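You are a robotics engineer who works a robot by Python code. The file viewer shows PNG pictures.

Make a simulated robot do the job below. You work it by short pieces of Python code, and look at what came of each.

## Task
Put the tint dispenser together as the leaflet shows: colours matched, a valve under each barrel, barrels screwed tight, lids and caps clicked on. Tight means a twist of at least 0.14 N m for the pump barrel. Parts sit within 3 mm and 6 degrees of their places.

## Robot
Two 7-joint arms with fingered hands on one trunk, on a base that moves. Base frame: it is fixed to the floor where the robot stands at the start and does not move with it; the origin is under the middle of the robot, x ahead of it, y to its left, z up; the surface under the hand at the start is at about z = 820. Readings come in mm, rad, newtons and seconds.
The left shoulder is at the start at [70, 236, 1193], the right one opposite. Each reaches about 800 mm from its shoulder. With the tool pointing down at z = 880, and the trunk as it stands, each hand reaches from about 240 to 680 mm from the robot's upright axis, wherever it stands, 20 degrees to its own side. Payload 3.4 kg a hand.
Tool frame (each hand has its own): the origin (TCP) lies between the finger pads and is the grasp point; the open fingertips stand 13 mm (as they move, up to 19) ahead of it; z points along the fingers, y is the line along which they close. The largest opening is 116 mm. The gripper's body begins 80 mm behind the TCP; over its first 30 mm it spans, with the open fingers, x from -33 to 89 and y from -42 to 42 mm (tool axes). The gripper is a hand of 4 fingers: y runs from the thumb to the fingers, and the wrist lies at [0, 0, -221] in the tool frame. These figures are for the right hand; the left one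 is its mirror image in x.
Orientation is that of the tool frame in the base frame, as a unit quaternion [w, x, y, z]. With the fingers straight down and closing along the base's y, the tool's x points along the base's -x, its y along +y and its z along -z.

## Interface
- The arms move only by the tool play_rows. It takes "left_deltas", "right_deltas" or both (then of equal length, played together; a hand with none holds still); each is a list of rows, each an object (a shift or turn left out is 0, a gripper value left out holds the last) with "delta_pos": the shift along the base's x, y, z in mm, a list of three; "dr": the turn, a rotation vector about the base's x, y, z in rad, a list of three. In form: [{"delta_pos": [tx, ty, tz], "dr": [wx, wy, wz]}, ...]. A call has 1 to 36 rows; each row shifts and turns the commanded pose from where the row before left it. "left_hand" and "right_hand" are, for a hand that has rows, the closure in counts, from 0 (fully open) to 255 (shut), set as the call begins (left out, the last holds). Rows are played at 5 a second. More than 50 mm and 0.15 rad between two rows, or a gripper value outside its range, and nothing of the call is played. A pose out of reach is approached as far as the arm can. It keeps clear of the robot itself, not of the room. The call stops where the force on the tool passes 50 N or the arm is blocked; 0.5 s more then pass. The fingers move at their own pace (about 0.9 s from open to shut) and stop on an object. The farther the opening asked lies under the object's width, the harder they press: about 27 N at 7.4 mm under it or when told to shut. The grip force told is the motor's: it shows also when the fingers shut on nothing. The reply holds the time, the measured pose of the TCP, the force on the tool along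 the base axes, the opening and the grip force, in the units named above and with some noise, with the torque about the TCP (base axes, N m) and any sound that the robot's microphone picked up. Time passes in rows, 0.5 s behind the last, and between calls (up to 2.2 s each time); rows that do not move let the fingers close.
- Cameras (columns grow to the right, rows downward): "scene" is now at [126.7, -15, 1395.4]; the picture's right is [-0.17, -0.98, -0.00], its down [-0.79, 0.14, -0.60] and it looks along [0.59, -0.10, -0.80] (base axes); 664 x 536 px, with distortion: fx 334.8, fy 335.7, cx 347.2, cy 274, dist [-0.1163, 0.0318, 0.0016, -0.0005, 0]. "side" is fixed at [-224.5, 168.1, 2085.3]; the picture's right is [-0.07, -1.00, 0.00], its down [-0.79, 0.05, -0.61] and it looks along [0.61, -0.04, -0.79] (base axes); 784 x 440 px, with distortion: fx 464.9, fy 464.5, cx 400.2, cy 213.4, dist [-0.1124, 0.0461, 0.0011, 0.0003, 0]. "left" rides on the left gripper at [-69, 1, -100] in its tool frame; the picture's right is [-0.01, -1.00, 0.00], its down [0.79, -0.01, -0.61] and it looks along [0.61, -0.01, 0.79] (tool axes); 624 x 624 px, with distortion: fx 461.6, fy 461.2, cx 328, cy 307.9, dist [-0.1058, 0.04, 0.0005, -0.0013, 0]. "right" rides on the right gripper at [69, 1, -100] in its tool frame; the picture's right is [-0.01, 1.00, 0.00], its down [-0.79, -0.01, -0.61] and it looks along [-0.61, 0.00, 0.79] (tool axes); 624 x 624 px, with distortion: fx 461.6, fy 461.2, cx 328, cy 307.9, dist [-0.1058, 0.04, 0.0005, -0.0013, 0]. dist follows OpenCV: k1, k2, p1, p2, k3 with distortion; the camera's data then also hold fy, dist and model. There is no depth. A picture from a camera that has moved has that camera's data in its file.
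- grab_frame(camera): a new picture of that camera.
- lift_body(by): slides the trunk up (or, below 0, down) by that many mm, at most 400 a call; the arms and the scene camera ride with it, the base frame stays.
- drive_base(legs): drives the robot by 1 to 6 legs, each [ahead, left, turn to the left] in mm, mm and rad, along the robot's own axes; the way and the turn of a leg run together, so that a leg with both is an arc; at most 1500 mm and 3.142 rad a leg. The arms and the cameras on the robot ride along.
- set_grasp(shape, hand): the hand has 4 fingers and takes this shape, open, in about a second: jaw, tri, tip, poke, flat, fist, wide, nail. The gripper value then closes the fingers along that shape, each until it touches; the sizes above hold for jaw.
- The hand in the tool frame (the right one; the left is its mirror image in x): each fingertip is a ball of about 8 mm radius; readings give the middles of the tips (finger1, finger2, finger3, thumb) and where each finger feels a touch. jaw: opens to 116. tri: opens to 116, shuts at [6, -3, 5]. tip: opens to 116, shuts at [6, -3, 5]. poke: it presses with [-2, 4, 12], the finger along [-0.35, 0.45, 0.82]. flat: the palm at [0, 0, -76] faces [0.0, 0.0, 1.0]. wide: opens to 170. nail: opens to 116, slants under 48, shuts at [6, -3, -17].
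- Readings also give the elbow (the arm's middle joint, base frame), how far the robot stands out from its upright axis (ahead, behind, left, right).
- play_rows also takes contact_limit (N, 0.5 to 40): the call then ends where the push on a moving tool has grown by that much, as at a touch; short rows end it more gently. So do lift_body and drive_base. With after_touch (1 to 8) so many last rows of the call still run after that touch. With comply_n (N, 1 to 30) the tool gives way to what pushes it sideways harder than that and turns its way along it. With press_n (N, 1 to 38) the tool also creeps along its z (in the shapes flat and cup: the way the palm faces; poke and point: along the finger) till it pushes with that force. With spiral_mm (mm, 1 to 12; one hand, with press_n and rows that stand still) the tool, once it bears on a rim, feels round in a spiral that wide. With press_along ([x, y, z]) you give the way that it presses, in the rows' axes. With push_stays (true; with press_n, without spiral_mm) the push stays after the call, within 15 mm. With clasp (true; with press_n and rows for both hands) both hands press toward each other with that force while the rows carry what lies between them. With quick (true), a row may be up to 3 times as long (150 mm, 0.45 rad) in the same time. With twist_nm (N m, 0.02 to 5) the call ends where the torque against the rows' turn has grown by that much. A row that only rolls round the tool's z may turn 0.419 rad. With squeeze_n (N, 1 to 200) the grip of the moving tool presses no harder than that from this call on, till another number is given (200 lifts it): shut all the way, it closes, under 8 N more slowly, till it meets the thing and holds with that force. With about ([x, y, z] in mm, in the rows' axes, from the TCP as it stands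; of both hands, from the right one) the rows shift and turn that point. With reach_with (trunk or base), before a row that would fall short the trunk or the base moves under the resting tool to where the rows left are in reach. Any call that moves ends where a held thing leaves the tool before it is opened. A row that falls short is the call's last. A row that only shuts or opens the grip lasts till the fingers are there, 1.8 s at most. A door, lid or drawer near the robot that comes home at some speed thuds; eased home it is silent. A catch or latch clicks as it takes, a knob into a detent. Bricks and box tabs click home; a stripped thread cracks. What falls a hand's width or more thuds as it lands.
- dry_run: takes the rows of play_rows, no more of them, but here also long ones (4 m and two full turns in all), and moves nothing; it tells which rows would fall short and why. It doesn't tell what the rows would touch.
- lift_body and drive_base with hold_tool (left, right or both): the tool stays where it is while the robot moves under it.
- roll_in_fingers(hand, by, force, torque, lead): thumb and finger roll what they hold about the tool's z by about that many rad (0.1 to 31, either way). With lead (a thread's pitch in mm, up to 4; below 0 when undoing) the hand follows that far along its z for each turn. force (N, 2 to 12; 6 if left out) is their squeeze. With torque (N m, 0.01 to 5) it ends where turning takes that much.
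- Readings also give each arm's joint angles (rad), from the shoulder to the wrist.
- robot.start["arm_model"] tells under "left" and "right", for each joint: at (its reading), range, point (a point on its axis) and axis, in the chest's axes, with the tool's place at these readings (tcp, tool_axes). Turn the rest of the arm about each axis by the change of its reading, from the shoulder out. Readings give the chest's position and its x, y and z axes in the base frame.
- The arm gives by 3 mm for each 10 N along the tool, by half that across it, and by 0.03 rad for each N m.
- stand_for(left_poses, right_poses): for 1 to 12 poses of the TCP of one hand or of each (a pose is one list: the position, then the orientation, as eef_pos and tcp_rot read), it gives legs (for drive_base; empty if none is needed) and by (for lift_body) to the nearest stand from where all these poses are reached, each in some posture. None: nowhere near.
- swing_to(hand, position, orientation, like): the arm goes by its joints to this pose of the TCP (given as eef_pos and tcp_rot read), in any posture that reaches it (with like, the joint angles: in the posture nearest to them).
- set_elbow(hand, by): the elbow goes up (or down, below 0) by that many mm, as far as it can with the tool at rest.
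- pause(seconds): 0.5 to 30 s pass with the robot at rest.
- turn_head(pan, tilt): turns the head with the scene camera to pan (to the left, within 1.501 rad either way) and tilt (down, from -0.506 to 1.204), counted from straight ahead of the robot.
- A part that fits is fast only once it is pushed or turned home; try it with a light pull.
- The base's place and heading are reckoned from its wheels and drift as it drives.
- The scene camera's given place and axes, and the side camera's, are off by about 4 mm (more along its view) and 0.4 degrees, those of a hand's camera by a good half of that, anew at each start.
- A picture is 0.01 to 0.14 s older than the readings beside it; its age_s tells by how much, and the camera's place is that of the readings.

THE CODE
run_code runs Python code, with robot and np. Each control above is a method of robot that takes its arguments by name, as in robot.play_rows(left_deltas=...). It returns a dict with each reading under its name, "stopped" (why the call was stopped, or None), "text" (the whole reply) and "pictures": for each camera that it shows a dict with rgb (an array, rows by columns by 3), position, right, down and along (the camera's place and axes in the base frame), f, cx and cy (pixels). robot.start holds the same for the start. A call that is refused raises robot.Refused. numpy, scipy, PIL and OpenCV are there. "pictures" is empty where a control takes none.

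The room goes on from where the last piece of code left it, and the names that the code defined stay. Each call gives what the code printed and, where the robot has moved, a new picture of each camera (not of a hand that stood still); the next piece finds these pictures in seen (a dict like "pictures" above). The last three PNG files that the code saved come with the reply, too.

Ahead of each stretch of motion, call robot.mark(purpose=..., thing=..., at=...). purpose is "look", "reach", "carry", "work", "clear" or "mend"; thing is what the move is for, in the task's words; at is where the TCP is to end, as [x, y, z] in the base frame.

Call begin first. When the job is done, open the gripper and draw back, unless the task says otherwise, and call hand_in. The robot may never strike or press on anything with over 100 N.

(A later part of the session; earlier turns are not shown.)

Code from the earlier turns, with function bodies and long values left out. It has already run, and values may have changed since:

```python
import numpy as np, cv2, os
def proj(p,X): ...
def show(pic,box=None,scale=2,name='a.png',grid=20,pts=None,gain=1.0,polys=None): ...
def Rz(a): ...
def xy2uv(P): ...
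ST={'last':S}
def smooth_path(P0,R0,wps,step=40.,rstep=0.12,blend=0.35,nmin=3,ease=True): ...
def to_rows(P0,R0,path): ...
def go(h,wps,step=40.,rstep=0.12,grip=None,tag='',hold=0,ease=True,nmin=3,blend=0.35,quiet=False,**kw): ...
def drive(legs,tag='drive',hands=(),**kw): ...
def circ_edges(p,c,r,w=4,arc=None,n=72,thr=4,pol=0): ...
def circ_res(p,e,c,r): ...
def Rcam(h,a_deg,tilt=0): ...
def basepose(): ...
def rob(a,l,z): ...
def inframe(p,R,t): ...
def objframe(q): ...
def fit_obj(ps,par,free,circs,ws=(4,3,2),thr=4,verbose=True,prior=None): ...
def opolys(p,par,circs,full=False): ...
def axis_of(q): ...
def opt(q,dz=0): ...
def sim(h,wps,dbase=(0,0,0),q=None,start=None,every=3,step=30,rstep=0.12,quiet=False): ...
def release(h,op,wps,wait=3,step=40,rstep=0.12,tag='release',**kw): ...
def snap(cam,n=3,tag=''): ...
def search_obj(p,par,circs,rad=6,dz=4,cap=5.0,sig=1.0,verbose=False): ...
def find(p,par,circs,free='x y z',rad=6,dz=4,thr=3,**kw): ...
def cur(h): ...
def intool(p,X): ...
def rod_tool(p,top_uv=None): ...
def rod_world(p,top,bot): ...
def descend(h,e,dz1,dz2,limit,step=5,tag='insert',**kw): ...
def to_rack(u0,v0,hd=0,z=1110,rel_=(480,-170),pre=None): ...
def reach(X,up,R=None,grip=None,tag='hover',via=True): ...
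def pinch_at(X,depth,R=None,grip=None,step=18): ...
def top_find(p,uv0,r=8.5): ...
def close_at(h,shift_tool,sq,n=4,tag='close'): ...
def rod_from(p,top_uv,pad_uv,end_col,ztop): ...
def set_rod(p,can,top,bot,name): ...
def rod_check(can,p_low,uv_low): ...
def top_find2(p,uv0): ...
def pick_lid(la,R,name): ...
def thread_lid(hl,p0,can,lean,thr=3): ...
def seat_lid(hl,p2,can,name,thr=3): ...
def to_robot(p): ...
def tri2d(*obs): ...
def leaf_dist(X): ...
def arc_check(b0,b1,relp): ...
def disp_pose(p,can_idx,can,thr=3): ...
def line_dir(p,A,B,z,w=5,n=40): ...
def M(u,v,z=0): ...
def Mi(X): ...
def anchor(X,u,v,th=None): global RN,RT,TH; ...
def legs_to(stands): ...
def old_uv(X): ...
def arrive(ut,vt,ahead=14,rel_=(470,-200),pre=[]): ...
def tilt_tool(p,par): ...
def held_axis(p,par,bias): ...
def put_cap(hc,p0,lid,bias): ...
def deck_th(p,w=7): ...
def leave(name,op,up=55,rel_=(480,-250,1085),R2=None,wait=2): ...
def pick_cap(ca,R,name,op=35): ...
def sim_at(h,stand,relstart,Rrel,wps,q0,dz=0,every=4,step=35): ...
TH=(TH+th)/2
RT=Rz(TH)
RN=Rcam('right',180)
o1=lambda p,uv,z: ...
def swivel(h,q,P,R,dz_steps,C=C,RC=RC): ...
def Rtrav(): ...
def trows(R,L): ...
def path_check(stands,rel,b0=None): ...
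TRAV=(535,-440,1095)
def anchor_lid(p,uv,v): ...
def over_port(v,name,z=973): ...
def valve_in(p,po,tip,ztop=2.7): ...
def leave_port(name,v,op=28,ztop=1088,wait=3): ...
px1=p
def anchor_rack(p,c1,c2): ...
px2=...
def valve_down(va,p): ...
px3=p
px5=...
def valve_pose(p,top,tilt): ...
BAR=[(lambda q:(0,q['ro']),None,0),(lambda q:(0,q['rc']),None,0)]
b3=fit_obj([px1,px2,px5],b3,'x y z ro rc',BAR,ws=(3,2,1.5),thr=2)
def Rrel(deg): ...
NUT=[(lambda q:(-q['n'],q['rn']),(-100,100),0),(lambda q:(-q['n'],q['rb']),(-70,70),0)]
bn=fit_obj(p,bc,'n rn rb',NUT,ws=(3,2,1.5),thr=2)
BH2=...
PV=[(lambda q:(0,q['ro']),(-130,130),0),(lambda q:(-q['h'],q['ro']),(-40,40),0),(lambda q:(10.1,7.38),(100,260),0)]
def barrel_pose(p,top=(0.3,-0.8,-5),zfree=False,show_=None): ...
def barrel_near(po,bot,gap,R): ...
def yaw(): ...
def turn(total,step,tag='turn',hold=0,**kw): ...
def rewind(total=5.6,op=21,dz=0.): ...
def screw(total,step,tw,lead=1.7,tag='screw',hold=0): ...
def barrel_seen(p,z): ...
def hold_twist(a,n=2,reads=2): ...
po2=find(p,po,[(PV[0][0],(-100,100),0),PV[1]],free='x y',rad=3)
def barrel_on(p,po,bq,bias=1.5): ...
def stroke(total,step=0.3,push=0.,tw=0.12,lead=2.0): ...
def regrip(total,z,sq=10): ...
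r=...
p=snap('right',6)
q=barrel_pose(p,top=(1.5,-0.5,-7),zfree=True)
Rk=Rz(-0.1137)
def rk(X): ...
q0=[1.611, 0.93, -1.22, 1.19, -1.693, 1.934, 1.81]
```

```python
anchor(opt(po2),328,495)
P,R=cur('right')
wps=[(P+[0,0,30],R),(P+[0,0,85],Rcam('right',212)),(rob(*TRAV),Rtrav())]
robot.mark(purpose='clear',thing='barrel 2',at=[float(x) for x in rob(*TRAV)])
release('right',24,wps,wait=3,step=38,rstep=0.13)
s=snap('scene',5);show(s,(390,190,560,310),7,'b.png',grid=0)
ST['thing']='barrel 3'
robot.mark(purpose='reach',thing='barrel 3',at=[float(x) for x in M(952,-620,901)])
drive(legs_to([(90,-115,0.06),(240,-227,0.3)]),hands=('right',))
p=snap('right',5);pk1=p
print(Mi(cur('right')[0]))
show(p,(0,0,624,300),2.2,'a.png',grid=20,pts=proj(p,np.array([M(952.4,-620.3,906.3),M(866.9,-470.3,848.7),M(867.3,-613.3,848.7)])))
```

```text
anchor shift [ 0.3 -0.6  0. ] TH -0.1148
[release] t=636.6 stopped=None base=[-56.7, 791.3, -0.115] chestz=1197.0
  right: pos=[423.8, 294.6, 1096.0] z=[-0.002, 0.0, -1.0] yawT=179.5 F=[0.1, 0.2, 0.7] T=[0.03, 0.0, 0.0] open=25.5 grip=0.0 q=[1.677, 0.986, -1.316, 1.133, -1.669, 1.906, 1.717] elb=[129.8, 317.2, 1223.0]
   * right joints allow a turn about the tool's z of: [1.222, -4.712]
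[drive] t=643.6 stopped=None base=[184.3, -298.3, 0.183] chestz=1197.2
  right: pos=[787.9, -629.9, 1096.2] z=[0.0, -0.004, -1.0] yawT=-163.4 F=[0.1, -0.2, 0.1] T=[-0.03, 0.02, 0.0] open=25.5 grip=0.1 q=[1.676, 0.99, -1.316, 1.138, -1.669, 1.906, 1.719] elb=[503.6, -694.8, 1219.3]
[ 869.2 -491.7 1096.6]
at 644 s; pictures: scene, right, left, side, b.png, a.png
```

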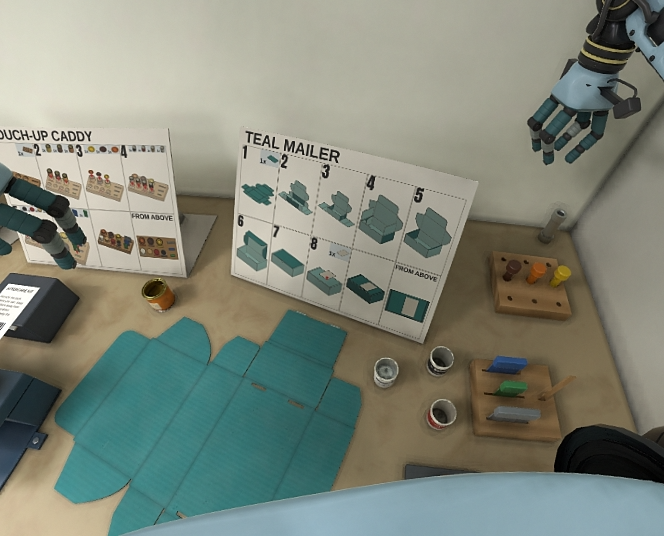

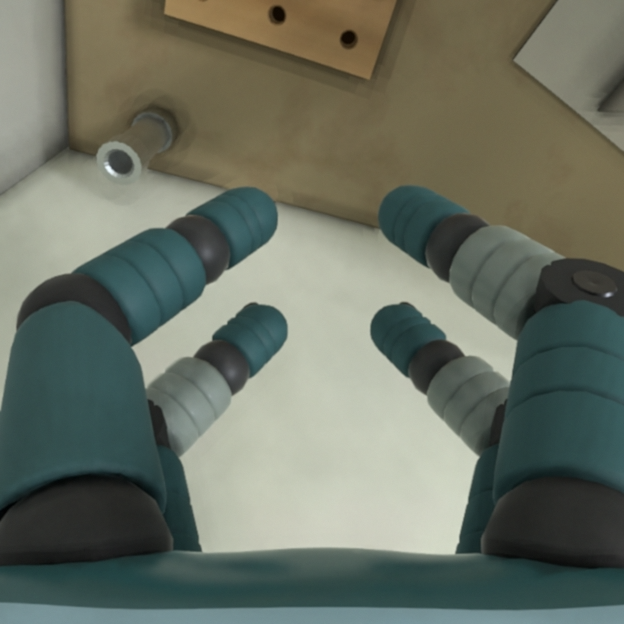

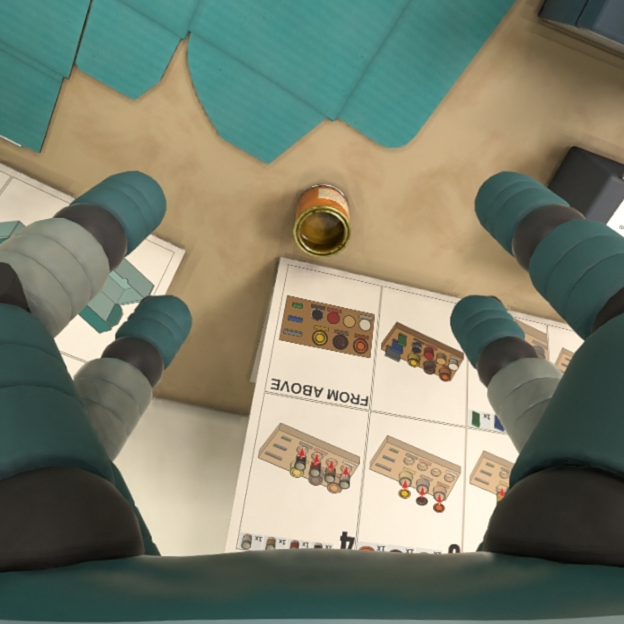

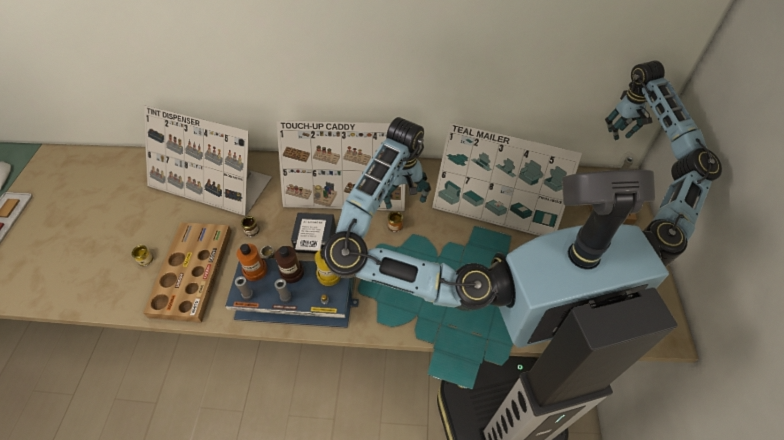

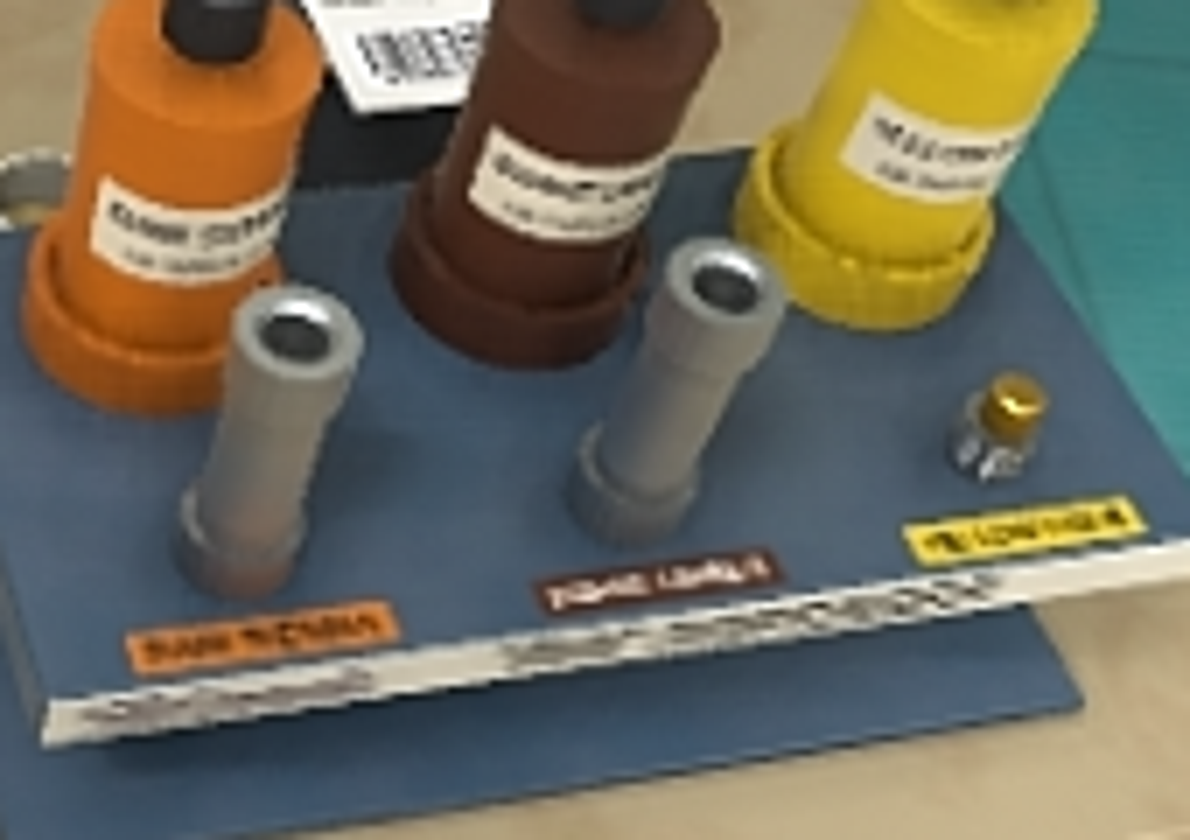

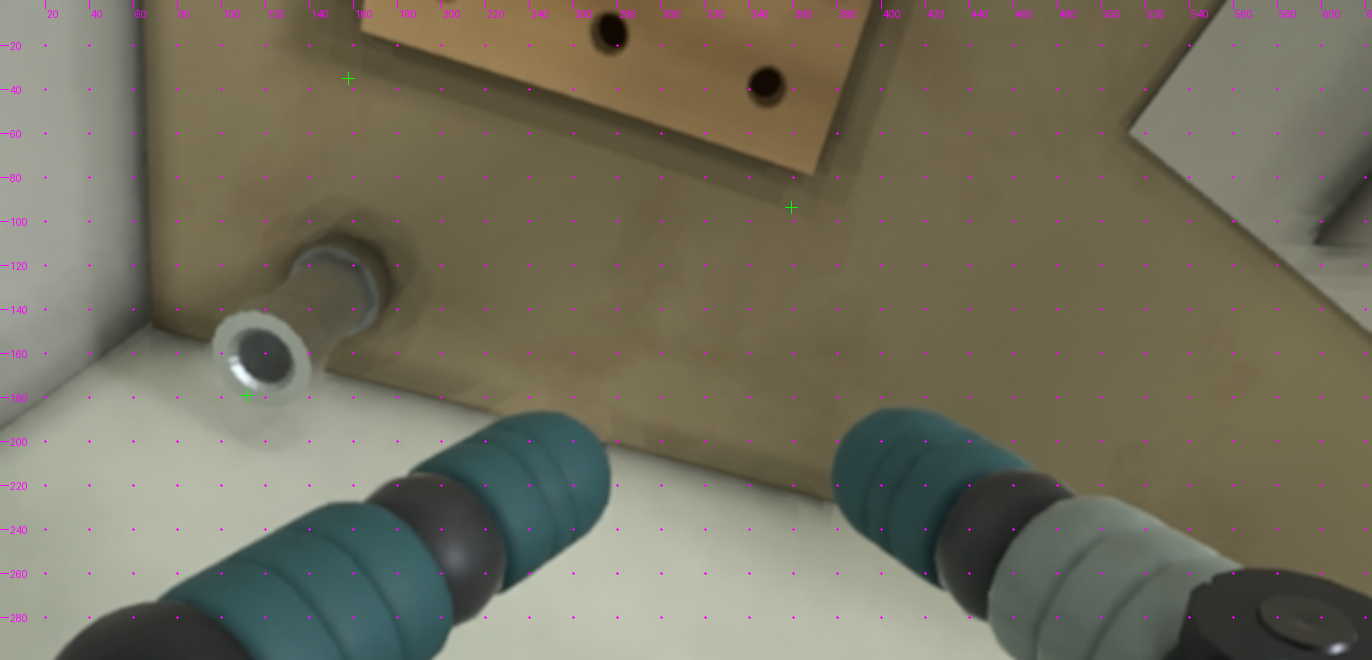

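```python
anchor_rack(p,(369.5,78),(163,13.3))
X=o1(p,(118,161.5),906.3)
ba=find(p,dict(bn,x=X[0],y=X[1],z=906.3,ax=0.,ay=0.),BAR,free='x y',rad=3);print(Mi(opt(ba)))
print('table corner',Mi(o1(p,(69,148.5),821)))
for tl in (8,10,12,15):
    Rg=Rcam('right',180,tl);tg=opt(ba)-[0,0,5]
    wps=[(tg+RT@[-22,25,95],Rcam('right',186,tl*0.8)),(tg+RT@[-3,0,35],Rg),(tg,Rg)]
    o=sim('right',wps,quiet=True);print(tl,np.round(o[-1][0],2).tolist(),round(o[-1][2],2),round(min(Mi(x[1][3])[1] for x in o),1))
    P0,R0=cur('right');print(robot.dry_run(right_deltas=to_rows(P0,R0,smooth_path(P0,R0,wps,35,0.12)))['text'].split('\n')[0])
```

```text
rack edge [ 854.8 -466.7  848.7] [ 853.2 -611.3  848.7]
anchor shift [-13.1   2.8   0. ] TH -0.1148
base [ 244.5 -234.5    0. ]
{'ro': 14.85, 'rc': 9.93, 'k': 17.0, 'n': 66.69, 'rn': 15.71, 'rb': 12.37, 'H': 85.0, 'x': 844.22, 'y': -761.29, 'z': 906.3, 'ax': 0.0, 'ay': 0.0} n 88 inl 88 med 0.18
[ 953.1 -618.8  906.3]
table corner [ 991.3 -691.3  821. ]
8 [1.35, 0.81, -1.34, 0.38, -1.67, 1.32, 1.42] 0.02 -600.9
every row is in reach
10 [1.32, 0.91, -1.35, 0.56, -1.66, 1.28, 1.51] 0.01 -606.2
every row is in reach
12 [1.3, 0.97, -1.35, 0.68, -1.66, 1.24, 1.56] 0.01 -612.3
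every row is in reach
15 [1.28, 1.05, -1.36, 0.81, -1.66, 1.18, 1.62] 0.0 -621.2
every row is in reach
at 644 s; pictures: scene, side
```

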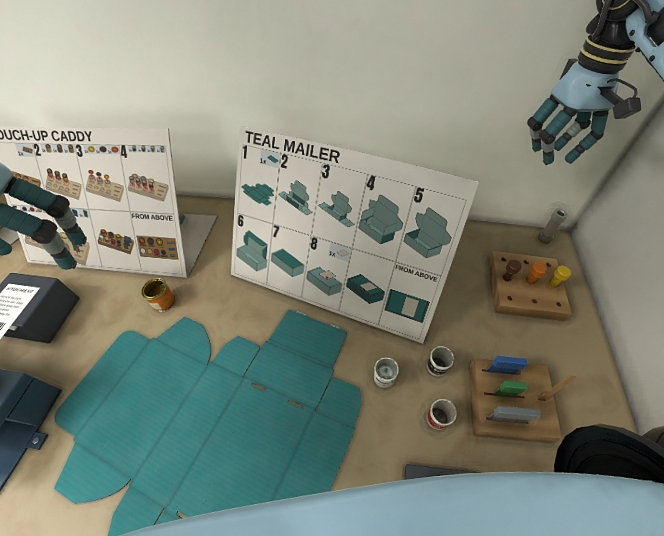

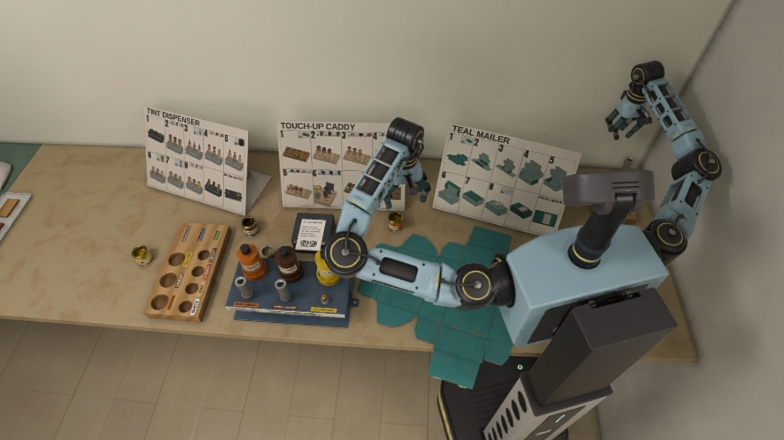

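```python
Rg=Rcam('right',180,10);off=Rg@np.array([0.6,-0.3,4.])
tg=opt(ba)-[0,0,8.5]-off
robot.mark(purpose='reach',thing='barrel 3',at=[float(x) for x in tg])
go('right',[(tg+RT@[-22,25,95],Rcam('right',186,8)),(tg+RT@[-2,0,36],Rg)],step=30,tag='hover')
p=snap('right',6);pk2=p
bb=find(p,ba,BAR,free='x y',rad=4);t=intool(p,opt(bb));print(t,Mi(opt(bb)))
show(p,(200,80,460,360),3.5,'b.png',grid=0,polys=opolys(p,bb,BAR+NUT))
if np.linalg.norm(opt(bb)-opt(ba))<4:
    tg=opt(bb)-[0,0,8.5]-off
    go('right',[(tg+[0,0,15],Rg),(tg,Rg)],step=13,tag='down')
    p=snap('right',6);pk3=p
    bc=find(p,bb,BAR,free='x y z',rad=3,dz=2);bc=fit_obj(p,bc,'x y z',BAR+NUT,ws=(2,1.5),thr=2);t=intool(p,opt(bc,-8.5));print(t,Mi(opt(bc)))
    show(p,(220,130,440,390),4,'a.png',grid=0,polys=opolys(p,bc,BAR+NUT))
```

```text
[hover] t=646.8 stopped=None base=[184.3, -298.3, 0.183] chestz=1195.9
  right: pos=[842.7, -762.6, 935.9] z=[0.168, -0.024, -0.985] yawT=180.0 F=[0.6, -0.5, 0.1] T=[0.0, -0.01, -0.01] open=25.5 grip=0.1 q=[1.377, 0.986, -1.328, 0.703, -1.705, 1.368, 1.574] elb=[501.8, -695.9, 1169.9]
   * right joints allow a turn about the tool's z of: [1.396, -4.538]
{'ro': 14.85, 'rc': 9.93, 'k': 17.0, 'n': 66.69, 'rn': 15.71, 'rb': 12.37, 'H': 85.0, 'x': 842.82, 'y': -762.23, 'z': 906.3, 'ax': 0.0, 'ay': 0.0} n 88 inl 76 med 0.25
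[ 5.3 -0.3 29.8] [ 951.8 -619.9  906.3]
[down] t=648.4 stopped=None base=[184.3, -298.3, 0.183] chestz=1195.9
  right: pos=[843.8, -761.1, 900.8] z=[0.175, -0.016, -0.984] yawT=180.0 F=[-0.3, 0.1, -0.2] T=[0.01, 0.0, -0.01] open=25.5 grip=0.1 q=[1.304, 0.965, -1.321, 0.661, -1.677, 1.288, 1.552] elb=[503.2, -689.6, 1159.1]
   * right joints allow a turn about the tool's z of: [1.396, -4.538]
{'ro': 14.85, 'rc': 9.93, 'k': 17.0, 'n': 66.69, 'rn': 15.71, 'rb': 12.37, 'H': 85.0, 'x': 842.78, 'y': -761.74, 'z': 905.98, 'ax': 0.0, 'ay': 0.0} n 89 inl 77 med 0.29
{'ro': 14.85, 'rc': 9.93, 'k': 17.0, 'n': 66.69, 'rn': 15.71, 'rb': 12.37, 'H': 85.0, 'x': 842.21, 'y': -761.68, 'z': 906.5, 'ax': 0.0, 'ay': 0.0} n 174 inl 137 med 0.37
[ 1.5 -0.7  3.2] [ 951.2 -619.4  906.5]
at 648 s; pictures: scene, right, side, b.png, a.png
```

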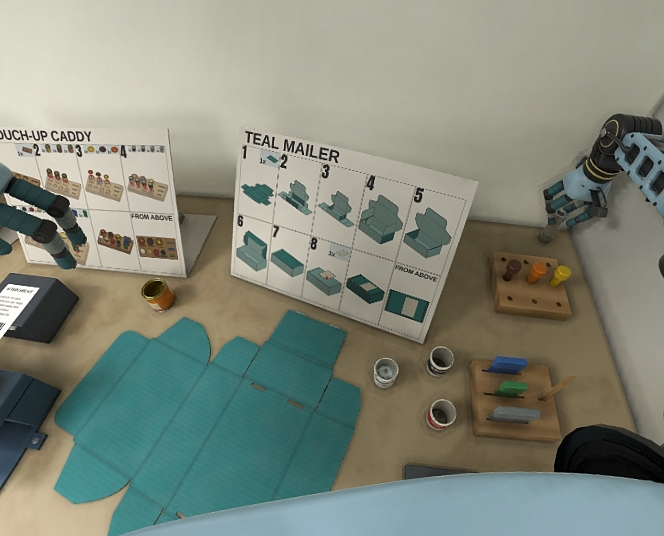

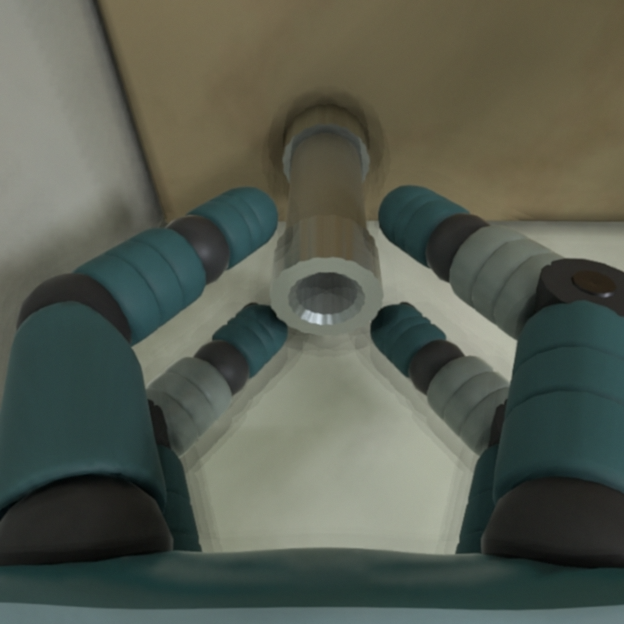

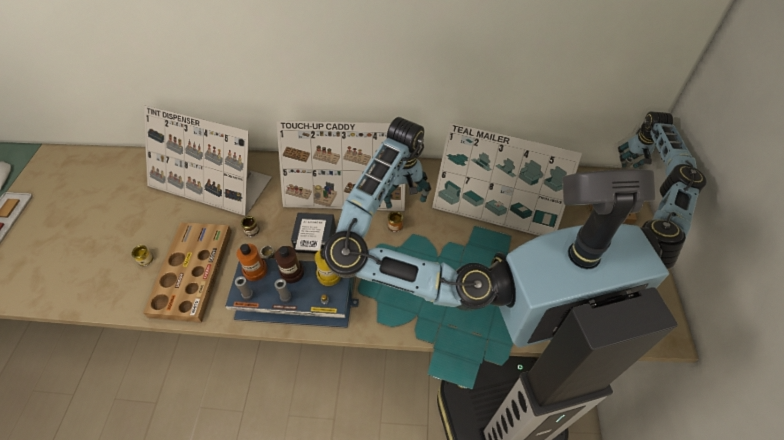

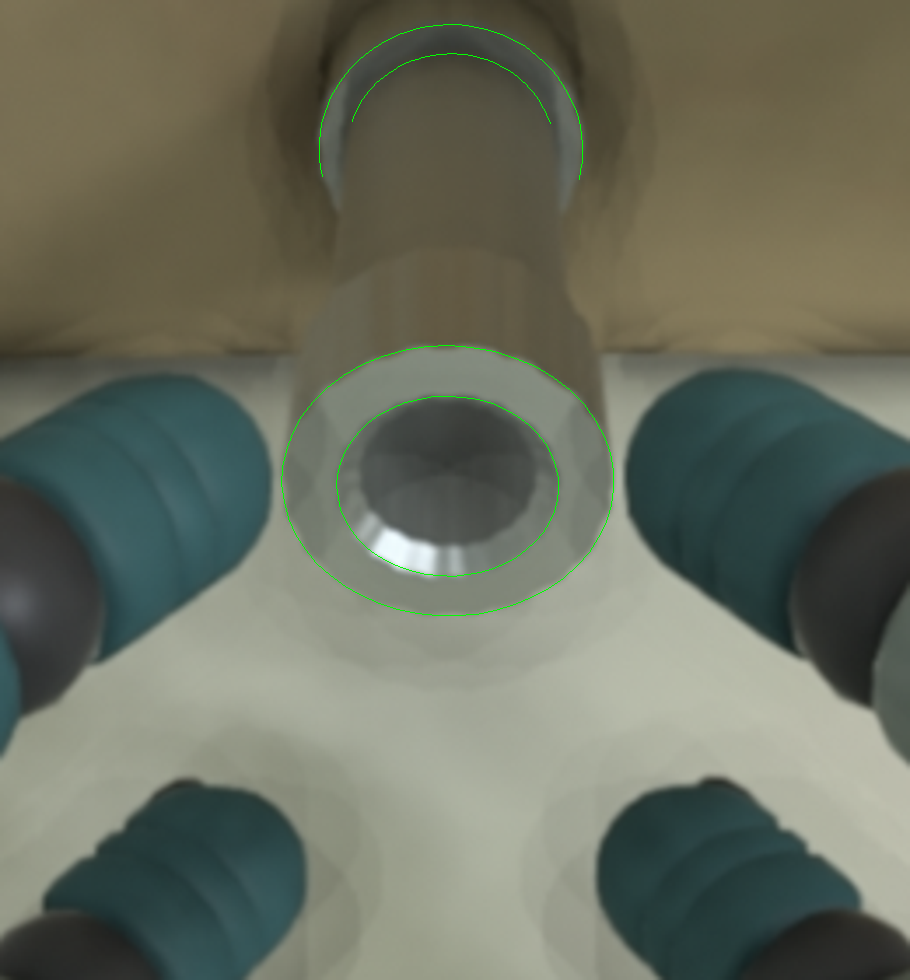

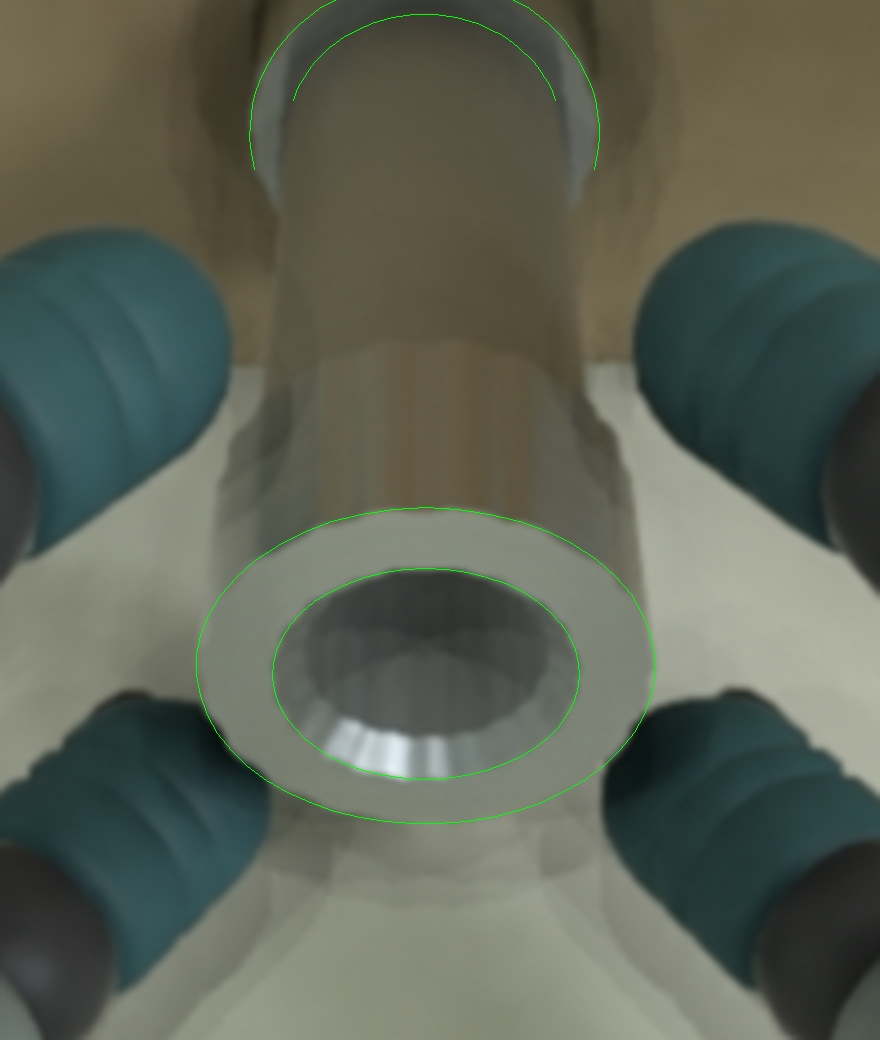

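```python
r=close_at('right',(0.5,-0.2,0),10,n=5)
tc=r.get('right_touch');print(r.get('right_fingertips'))
def barrel_pose2(p,top,bot,zfree=True,span=3):
    P,R=p['tool'];X=P+R@np.array(top,float);ax=R@(np.array(top,float)-np.array(bot,float));q=dict(bn);q.update(x=X[0],y=X[1],z=X[2],ax=100*ax[0]/ax[2],ay=100*ax[1]/ax[2])
    q=fit_obj(p,search_obj(p,q,BH2[:2],2.5,0),'x y',BH2[:2],ws=(3,2),thr=2,verbose=False);best=None
    for dx in np.arange(-2*span,2*span+1,2):
        for dy in(-2,0,2):
            d=R@np.array([dx,dy,0.])/85*100;q2=dict(q,ax=q['ax']-d[0],ay=q['ay']-d[1])
            try: q2=fit_obj(p,q2,'x y ax ay'+(' z' if zfree else ''),BH2,ws=(3,2,1.5),thr=2,verbose=False)
            except Exception: continue
            pp=inframe(p,*objframe(q2));sc=0
            for fn,arc,pol in BH2[2:]:
                dz,r_=fn(q2);e=circ_edges(pp,[0,0,dz],r_,1.2,arc,n=48,thr=2,pol=pol)
                if len(e)>2: sc+=np.exp(-(circ_res(pp,e,[0,0,dz],r_)/0.5)**2).sum()
            if best is None or sc>best[0]: best=(sc,q2)
    q=best[1];print('barrel top',intool(p,opt(q)),'bottom',intool(p,opt(q,-85)),'score',round(best[0]));return q
if tc and sum(x is not None for x in tc)>=3:
    robot.mark(purpose='carry',thing='barrel 3',at=[float(x) for x in M(328,385,1000)])
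    P,R=cur('right')
    go('right',[(P+RT@[-1,0,15],R),(P+RT@[-12,6,50],R)],step=16,tag='lift')
p=snap('right',6);pk4=p
bq=barrel_pose2(p,(0,-0.5,-6),(14,-0.5,78))
show(p,(220,80,440,380),3.5,'a.png',grid=0,polys=opolys(p,bq,BH2))
```

```text
[close] t=650.1 stopped=None base=[184.3, -298.3, 0.183] chestz=1195.9
  right: pos=[843.4, -761.6, 900.4] z=[0.175, -0.016, -0.984] yawT=180.0 F=[-0.1, 0.7, -1.0] T=[0.0, -0.02, 0.02] open=7.1 grip=9.9 q=[1.302, 0.967, -1.321, 0.663, -1.676, 1.288, 1.552] elb=[504.2, -689.0, 1153.8]
   * left_mean force: [-0.18, 0.13, -0.17]
   * right_mean force: [-0.02, -0.17, 0.12]
   * right_touch: [[13.6, 4.0, 4.0], [-13.7, 4.5, 2.7], [-13.8, -4.5, 2.5], [15.2, -6.3, 4.6]]
   * right joints allow a turn about the tool's z of: [1.396, -4.538]
[[18.8, 7.1, 2.8], [-18.9, 7.0, 3.3], [-19.0, -7.9, 4.2], [18.8, -9.3, 2.9]]
[lift] t=651.8 stopped=None base=[184.3, -298.3, 0.183] chestz=1195.9
  right: pos=[831.2, -754.5, 951.1] z=[0.175, -0.016, -0.984] yawT=180.0 F=[0.4, -0.9, -1.5] T=[-0.02, -0.01, -0.03] open=6.4 grip=10.2 q=[1.372, 1.082, -1.312, 0.88, -1.705, 1.395, 1.656] elb=[483.9, -715.2, 1173.6]
   * right_touch: [[13.5, 5.5, 4.4], [-13.4, 4.5, 2.5], [-13.6, -5.1, 3.0], [15.6, -5.9, 4.2]]
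   * right joints allow a turn about the tool's z of: [1.222, -4.538]
barrel top [ 0.5 -0.8 -6.2] bottom [11.6 -1.2 78.1] score 59
at 652 s; pictures: scene, right, side, a.png
```

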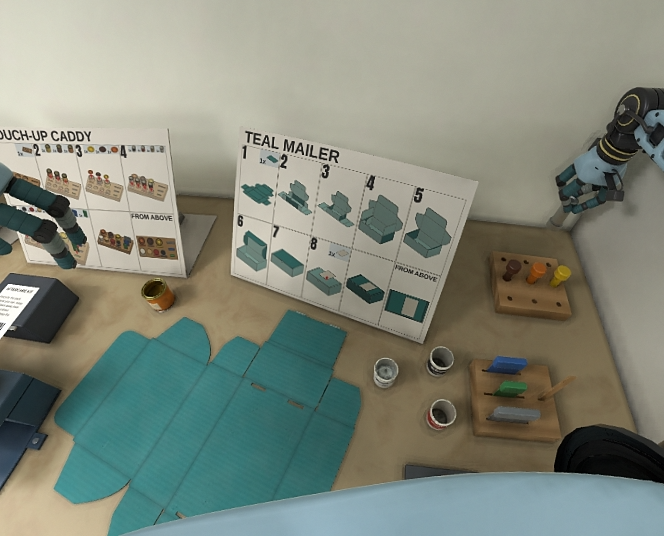

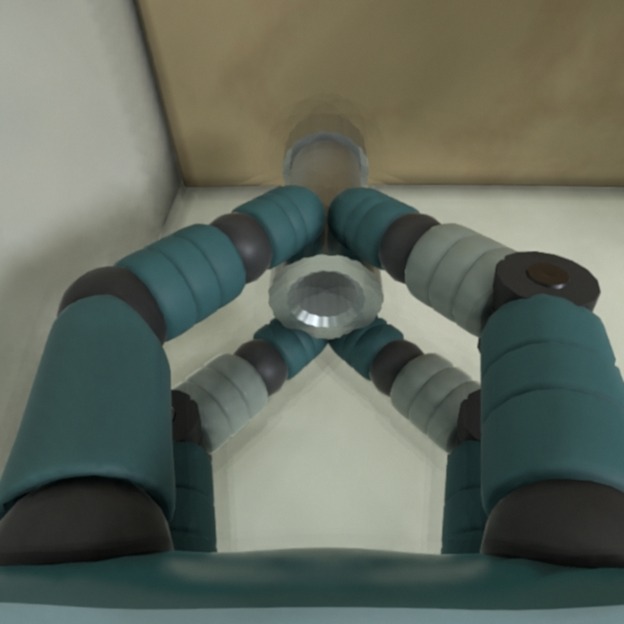

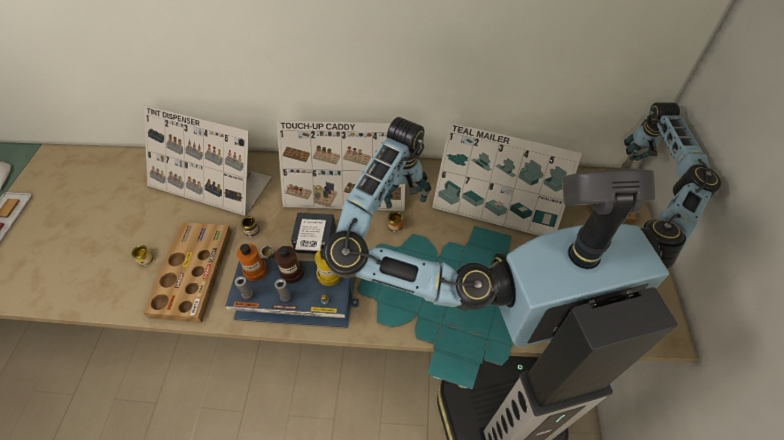

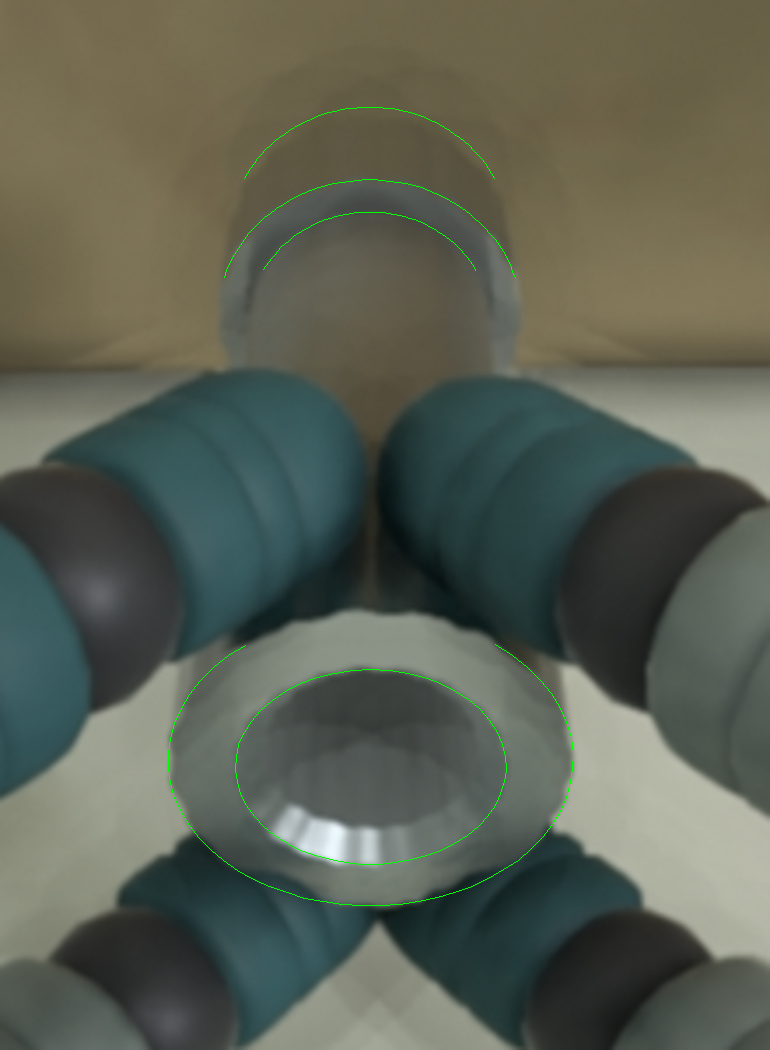

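```python
C3=(540,-440,1140)
path_check([(90,-115,0.06),(-130,760,0)],(540,-440,1075))
Rc3=Rz(basepose()[2]-TH)@Rcam('right',180,7.5)
wps=[(cur('right')[0]+RT@[-20,45,75],Rcam('right',187,9)),(rob(*C3),Rc3)]
o=sim('right',wps,quiet=True);print(np.round(o[-1][0],2).tolist(),round(o[-1][2],2),round(min(Mi(x[1][3])[1] for x in o),1))
go('right',wps,step=32,tag='up')
tc=ST['last'].get('right_touch')
if tc and sum(x is not None for x in tc)>=3 and cur('right')[0][2]>1134:
    drive(legs_to([(90,-115,0.06),(-130,760,0)]),hands=('right',))
p=snap('right',5);pl1=p
print(Mi(cur('right')[0]))
bq=barrel_pose2(p,(0.5,-0.8,-6.2),(10,-1,78))
show(p,None,1.7,'a.png',grid=20,pts=proj(p,np.array([M(411,385,1008.7),M(328,385,937)])),polys=opolys(p,bq,BH2))
```

```text
leaflet clearance 113 vmin -587 hand end [ 410.  320. 1075.]
[1.72, 1.01, -1.24, 1.16, -1.7, 1.89, 1.7] 0.0 -616.5
[up] t=654.5 stopped=None base=[184.3, -298.3, 0.183] chestz=1195.8
  right: pos=[794.7, -632.1, 1139.7] z=[0.13, 0.024, -0.991] yawT=-162.7 F=[-0.5, -0.3, -1.2] T=[-0.01, 0.01, -0.02] open=5.5 grip=9.9 q=[1.74, 1.028, -1.269, 1.199, -1.681, 1.887, 1.723] elb=[495.7, -703.7, 1230.8]
   * right_touch: [[14.5, 4.8, 4.4], [-14.7, 4.0, 1.2], [-14.4, -4.8, 2.5], [14.1, -5.9, 2.7]]
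   * right joints allow a turn about the tool's z of: [1.222, -4.712]
[drive] t=660.7 stopped=None base=[-75.2, 739.6, -0.121] chestz=1195.6
  right: pos=[410.8, 240.3, 1138.8] z=[0.131, -0.018, -0.991] yawT=179.9 F=[-0.8, -0.7, -1.1] T=[-0.01, 0.02, 0.02] open=5.5 grip=10.0 q=[1.74, 1.026, -1.269, 1.197, -1.681, 1.885, 1.724] elb=[102.7, 259.6, 1230.9]
   * right_touch: [[13.8, 4.7, 3.4], [-14.7, 4.1, 2.0], [-14.8, -3.2, 3.1], [14.0, -6.1, 2.7]]
[ 406.5  325.7 1138.8]
barrel top [ 0.9 -0.3 -6.7] bottom [ 7.9 -1.5 78. ] score 55
at 661 s; pictures: scene, right, left, side, a.png
```

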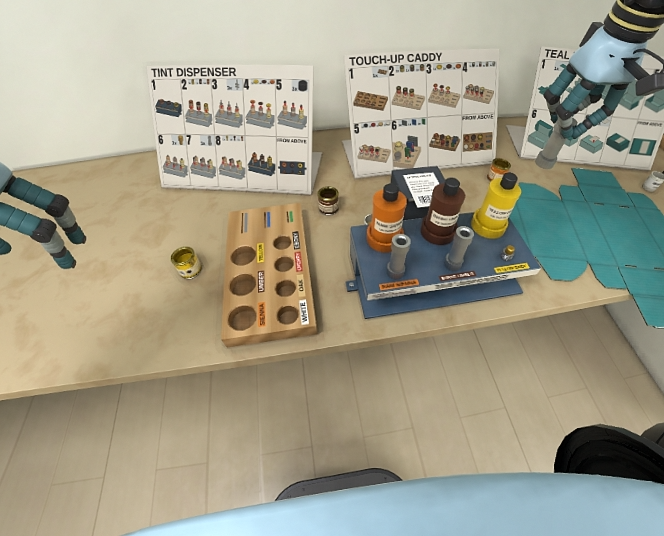

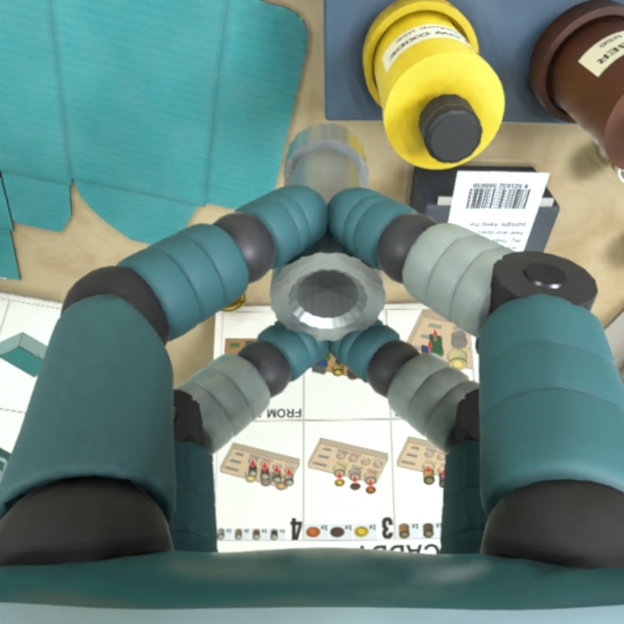

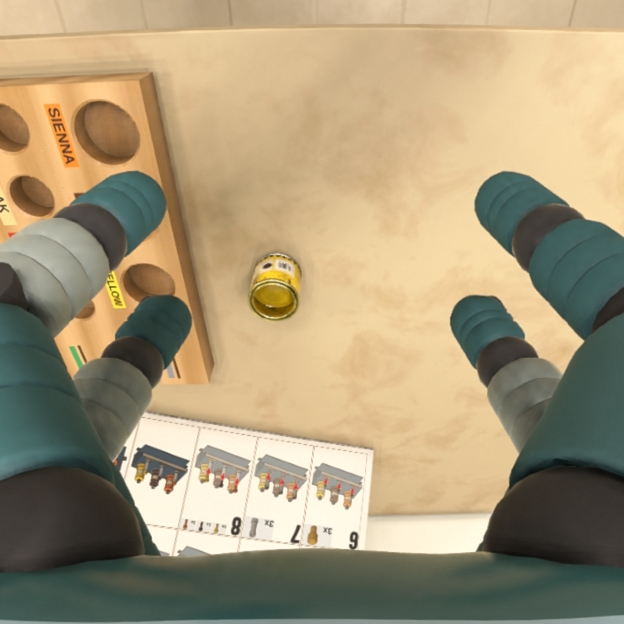

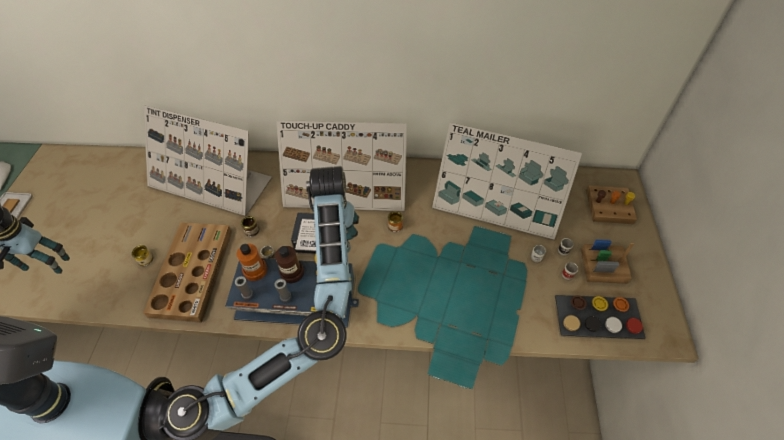

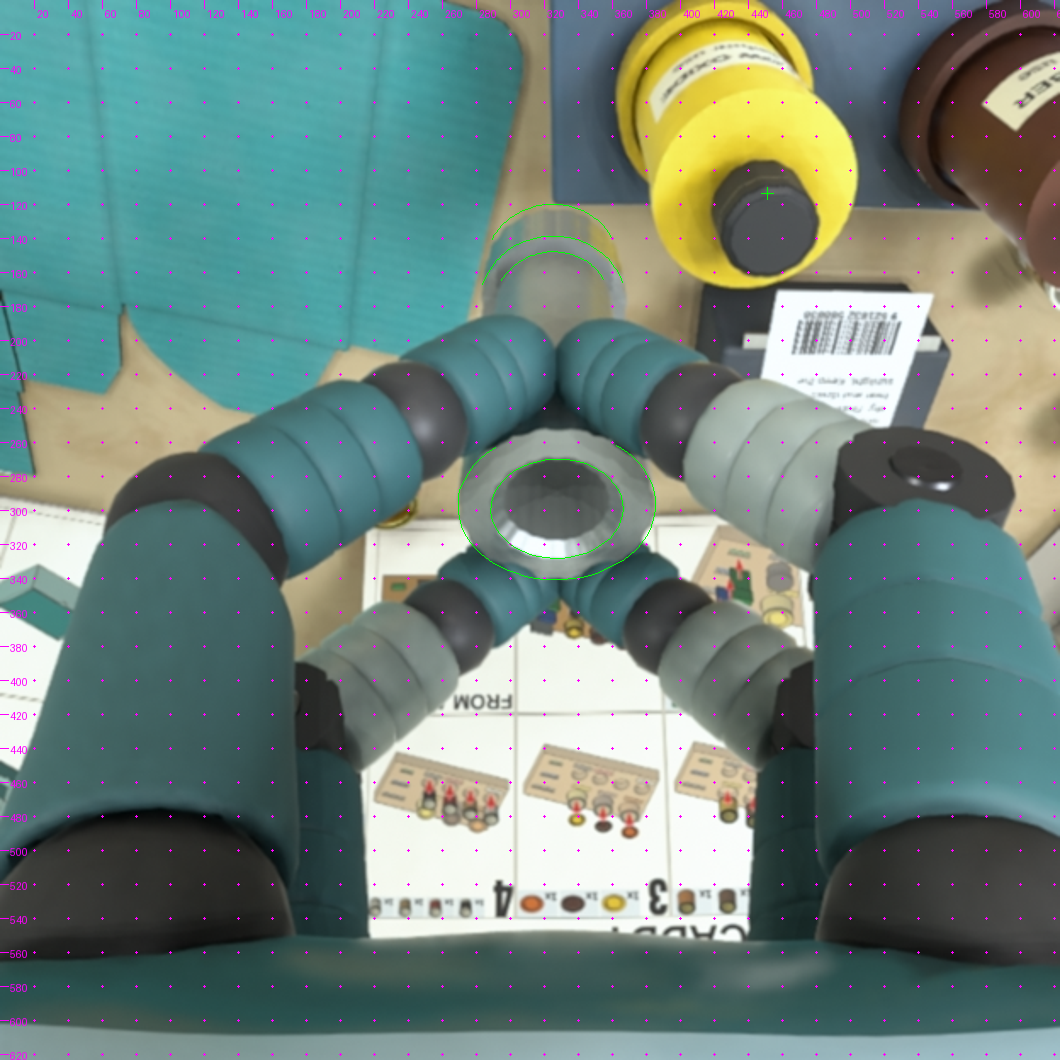

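```python
X=o1(p,(443,108),1008.7);lb=find(p,dict(x=X[0],y=X[1],z=1008.7,r=29.3),[(lambda q:(0,q['r']),(50,150),0),(lambda q:(0,q['r']),(210,310),0)],free='x y',rad=6);anchor(opt(lb),411,385)
RB=Rcam('right',95);bot=np.array([5.5,-1.5,78.])
Pt=M(328,385,925.5+50)-RB@bot
robot.mark(purpose='carry',thing='barrel 3',at=[float(x) for x in Pt-[0,0,58]])
wps=[(M(368,345,1136),Rcam('right',265,4)),(M(334,376,1118),Rcam('right',355,1)),(Pt,RB)]
o=sim('right',wps,quiet=True);print(len(o),np.round(o[-1][0],2).tolist(),round(o[-1][2],2))
go('right',wps,step=25,rstep=0.148,tag='over port')
p=snap('right',6);pl2=p
X=M(328,385,925.5)
po2=find(p,dict(x=X[0],y=X[1],z=925.5,ro=10.65,h=13.),[(PV[0][0],(-100,100),0),PV[1]],free='x y',rad=5);print(Mi(opt(po2)),intool(p,opt(po2)))
bq=barrel_pose2(p,(1,-0.5,-6.7),(5,-1,78));print('bottom-port',xy2uv(opt(bq,-85)-opt(po2)),'axis',np.round(axis_of(bq),3).tolist())
show(p,(250,80,410,360),4,'a.png',grid=0,polys=opolys(p,bq,BH2)+opolys(p,po2,PV[:2]))
```

```text
{'x': 421.05, 'y': 294.43, 'z': 1008.7, 'r': 29.3} n 91 inl 84 med 0.17
anchor shift [ 0.8 -3.5  0. ] TH -0.1148
43 [1.55, 1.25, -1.3, 1.68, -1.55, 1.82, -2.8] 0.01
[over port] t=668.3 stopped=None base=[-75.3, 739.6, -0.121] chestz=1194.5
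  right: pos=[339.9, 298.0, 1052.5] z=[-0.0, -0.003, -1.0] yawT=94.8 F=[0.6, 0.0, 0.2] T=[-0.02, -0.01, -0.02] open=6.0 grip=9.8 q=[1.569, 1.255, -1.321, 1.684, -1.546, 1.815, -2.794] elb=[49.7, 234.2, 1199.7]
   * right_touch: [[13.8, 4.5, 2.6], [-14.9, 3.8, 2.4], [-14.6, -3.7, 2.2], [14.3, -5.2, 3.3]]
   * right joints allow a turn about the tool's z of: [5.76, -0.175]
{'x': 339.37, 'y': 304.0, 'z': 925.5, 'ro': 10.65, 'h': 13.0} n 82 inl 57 med 0.3
[328.8 385.2 925.5] [  6.   -1.  127.1]
barrel top [ 0.5 -0.4 -6.5] bottom [ 6.6 -1.1 78.3] score 53
bottom-port [-0.2  0.7 48.8] axis [0.006, -0.07, 0.998]
at 668 s; pictures: scene, right, side, a.png
```

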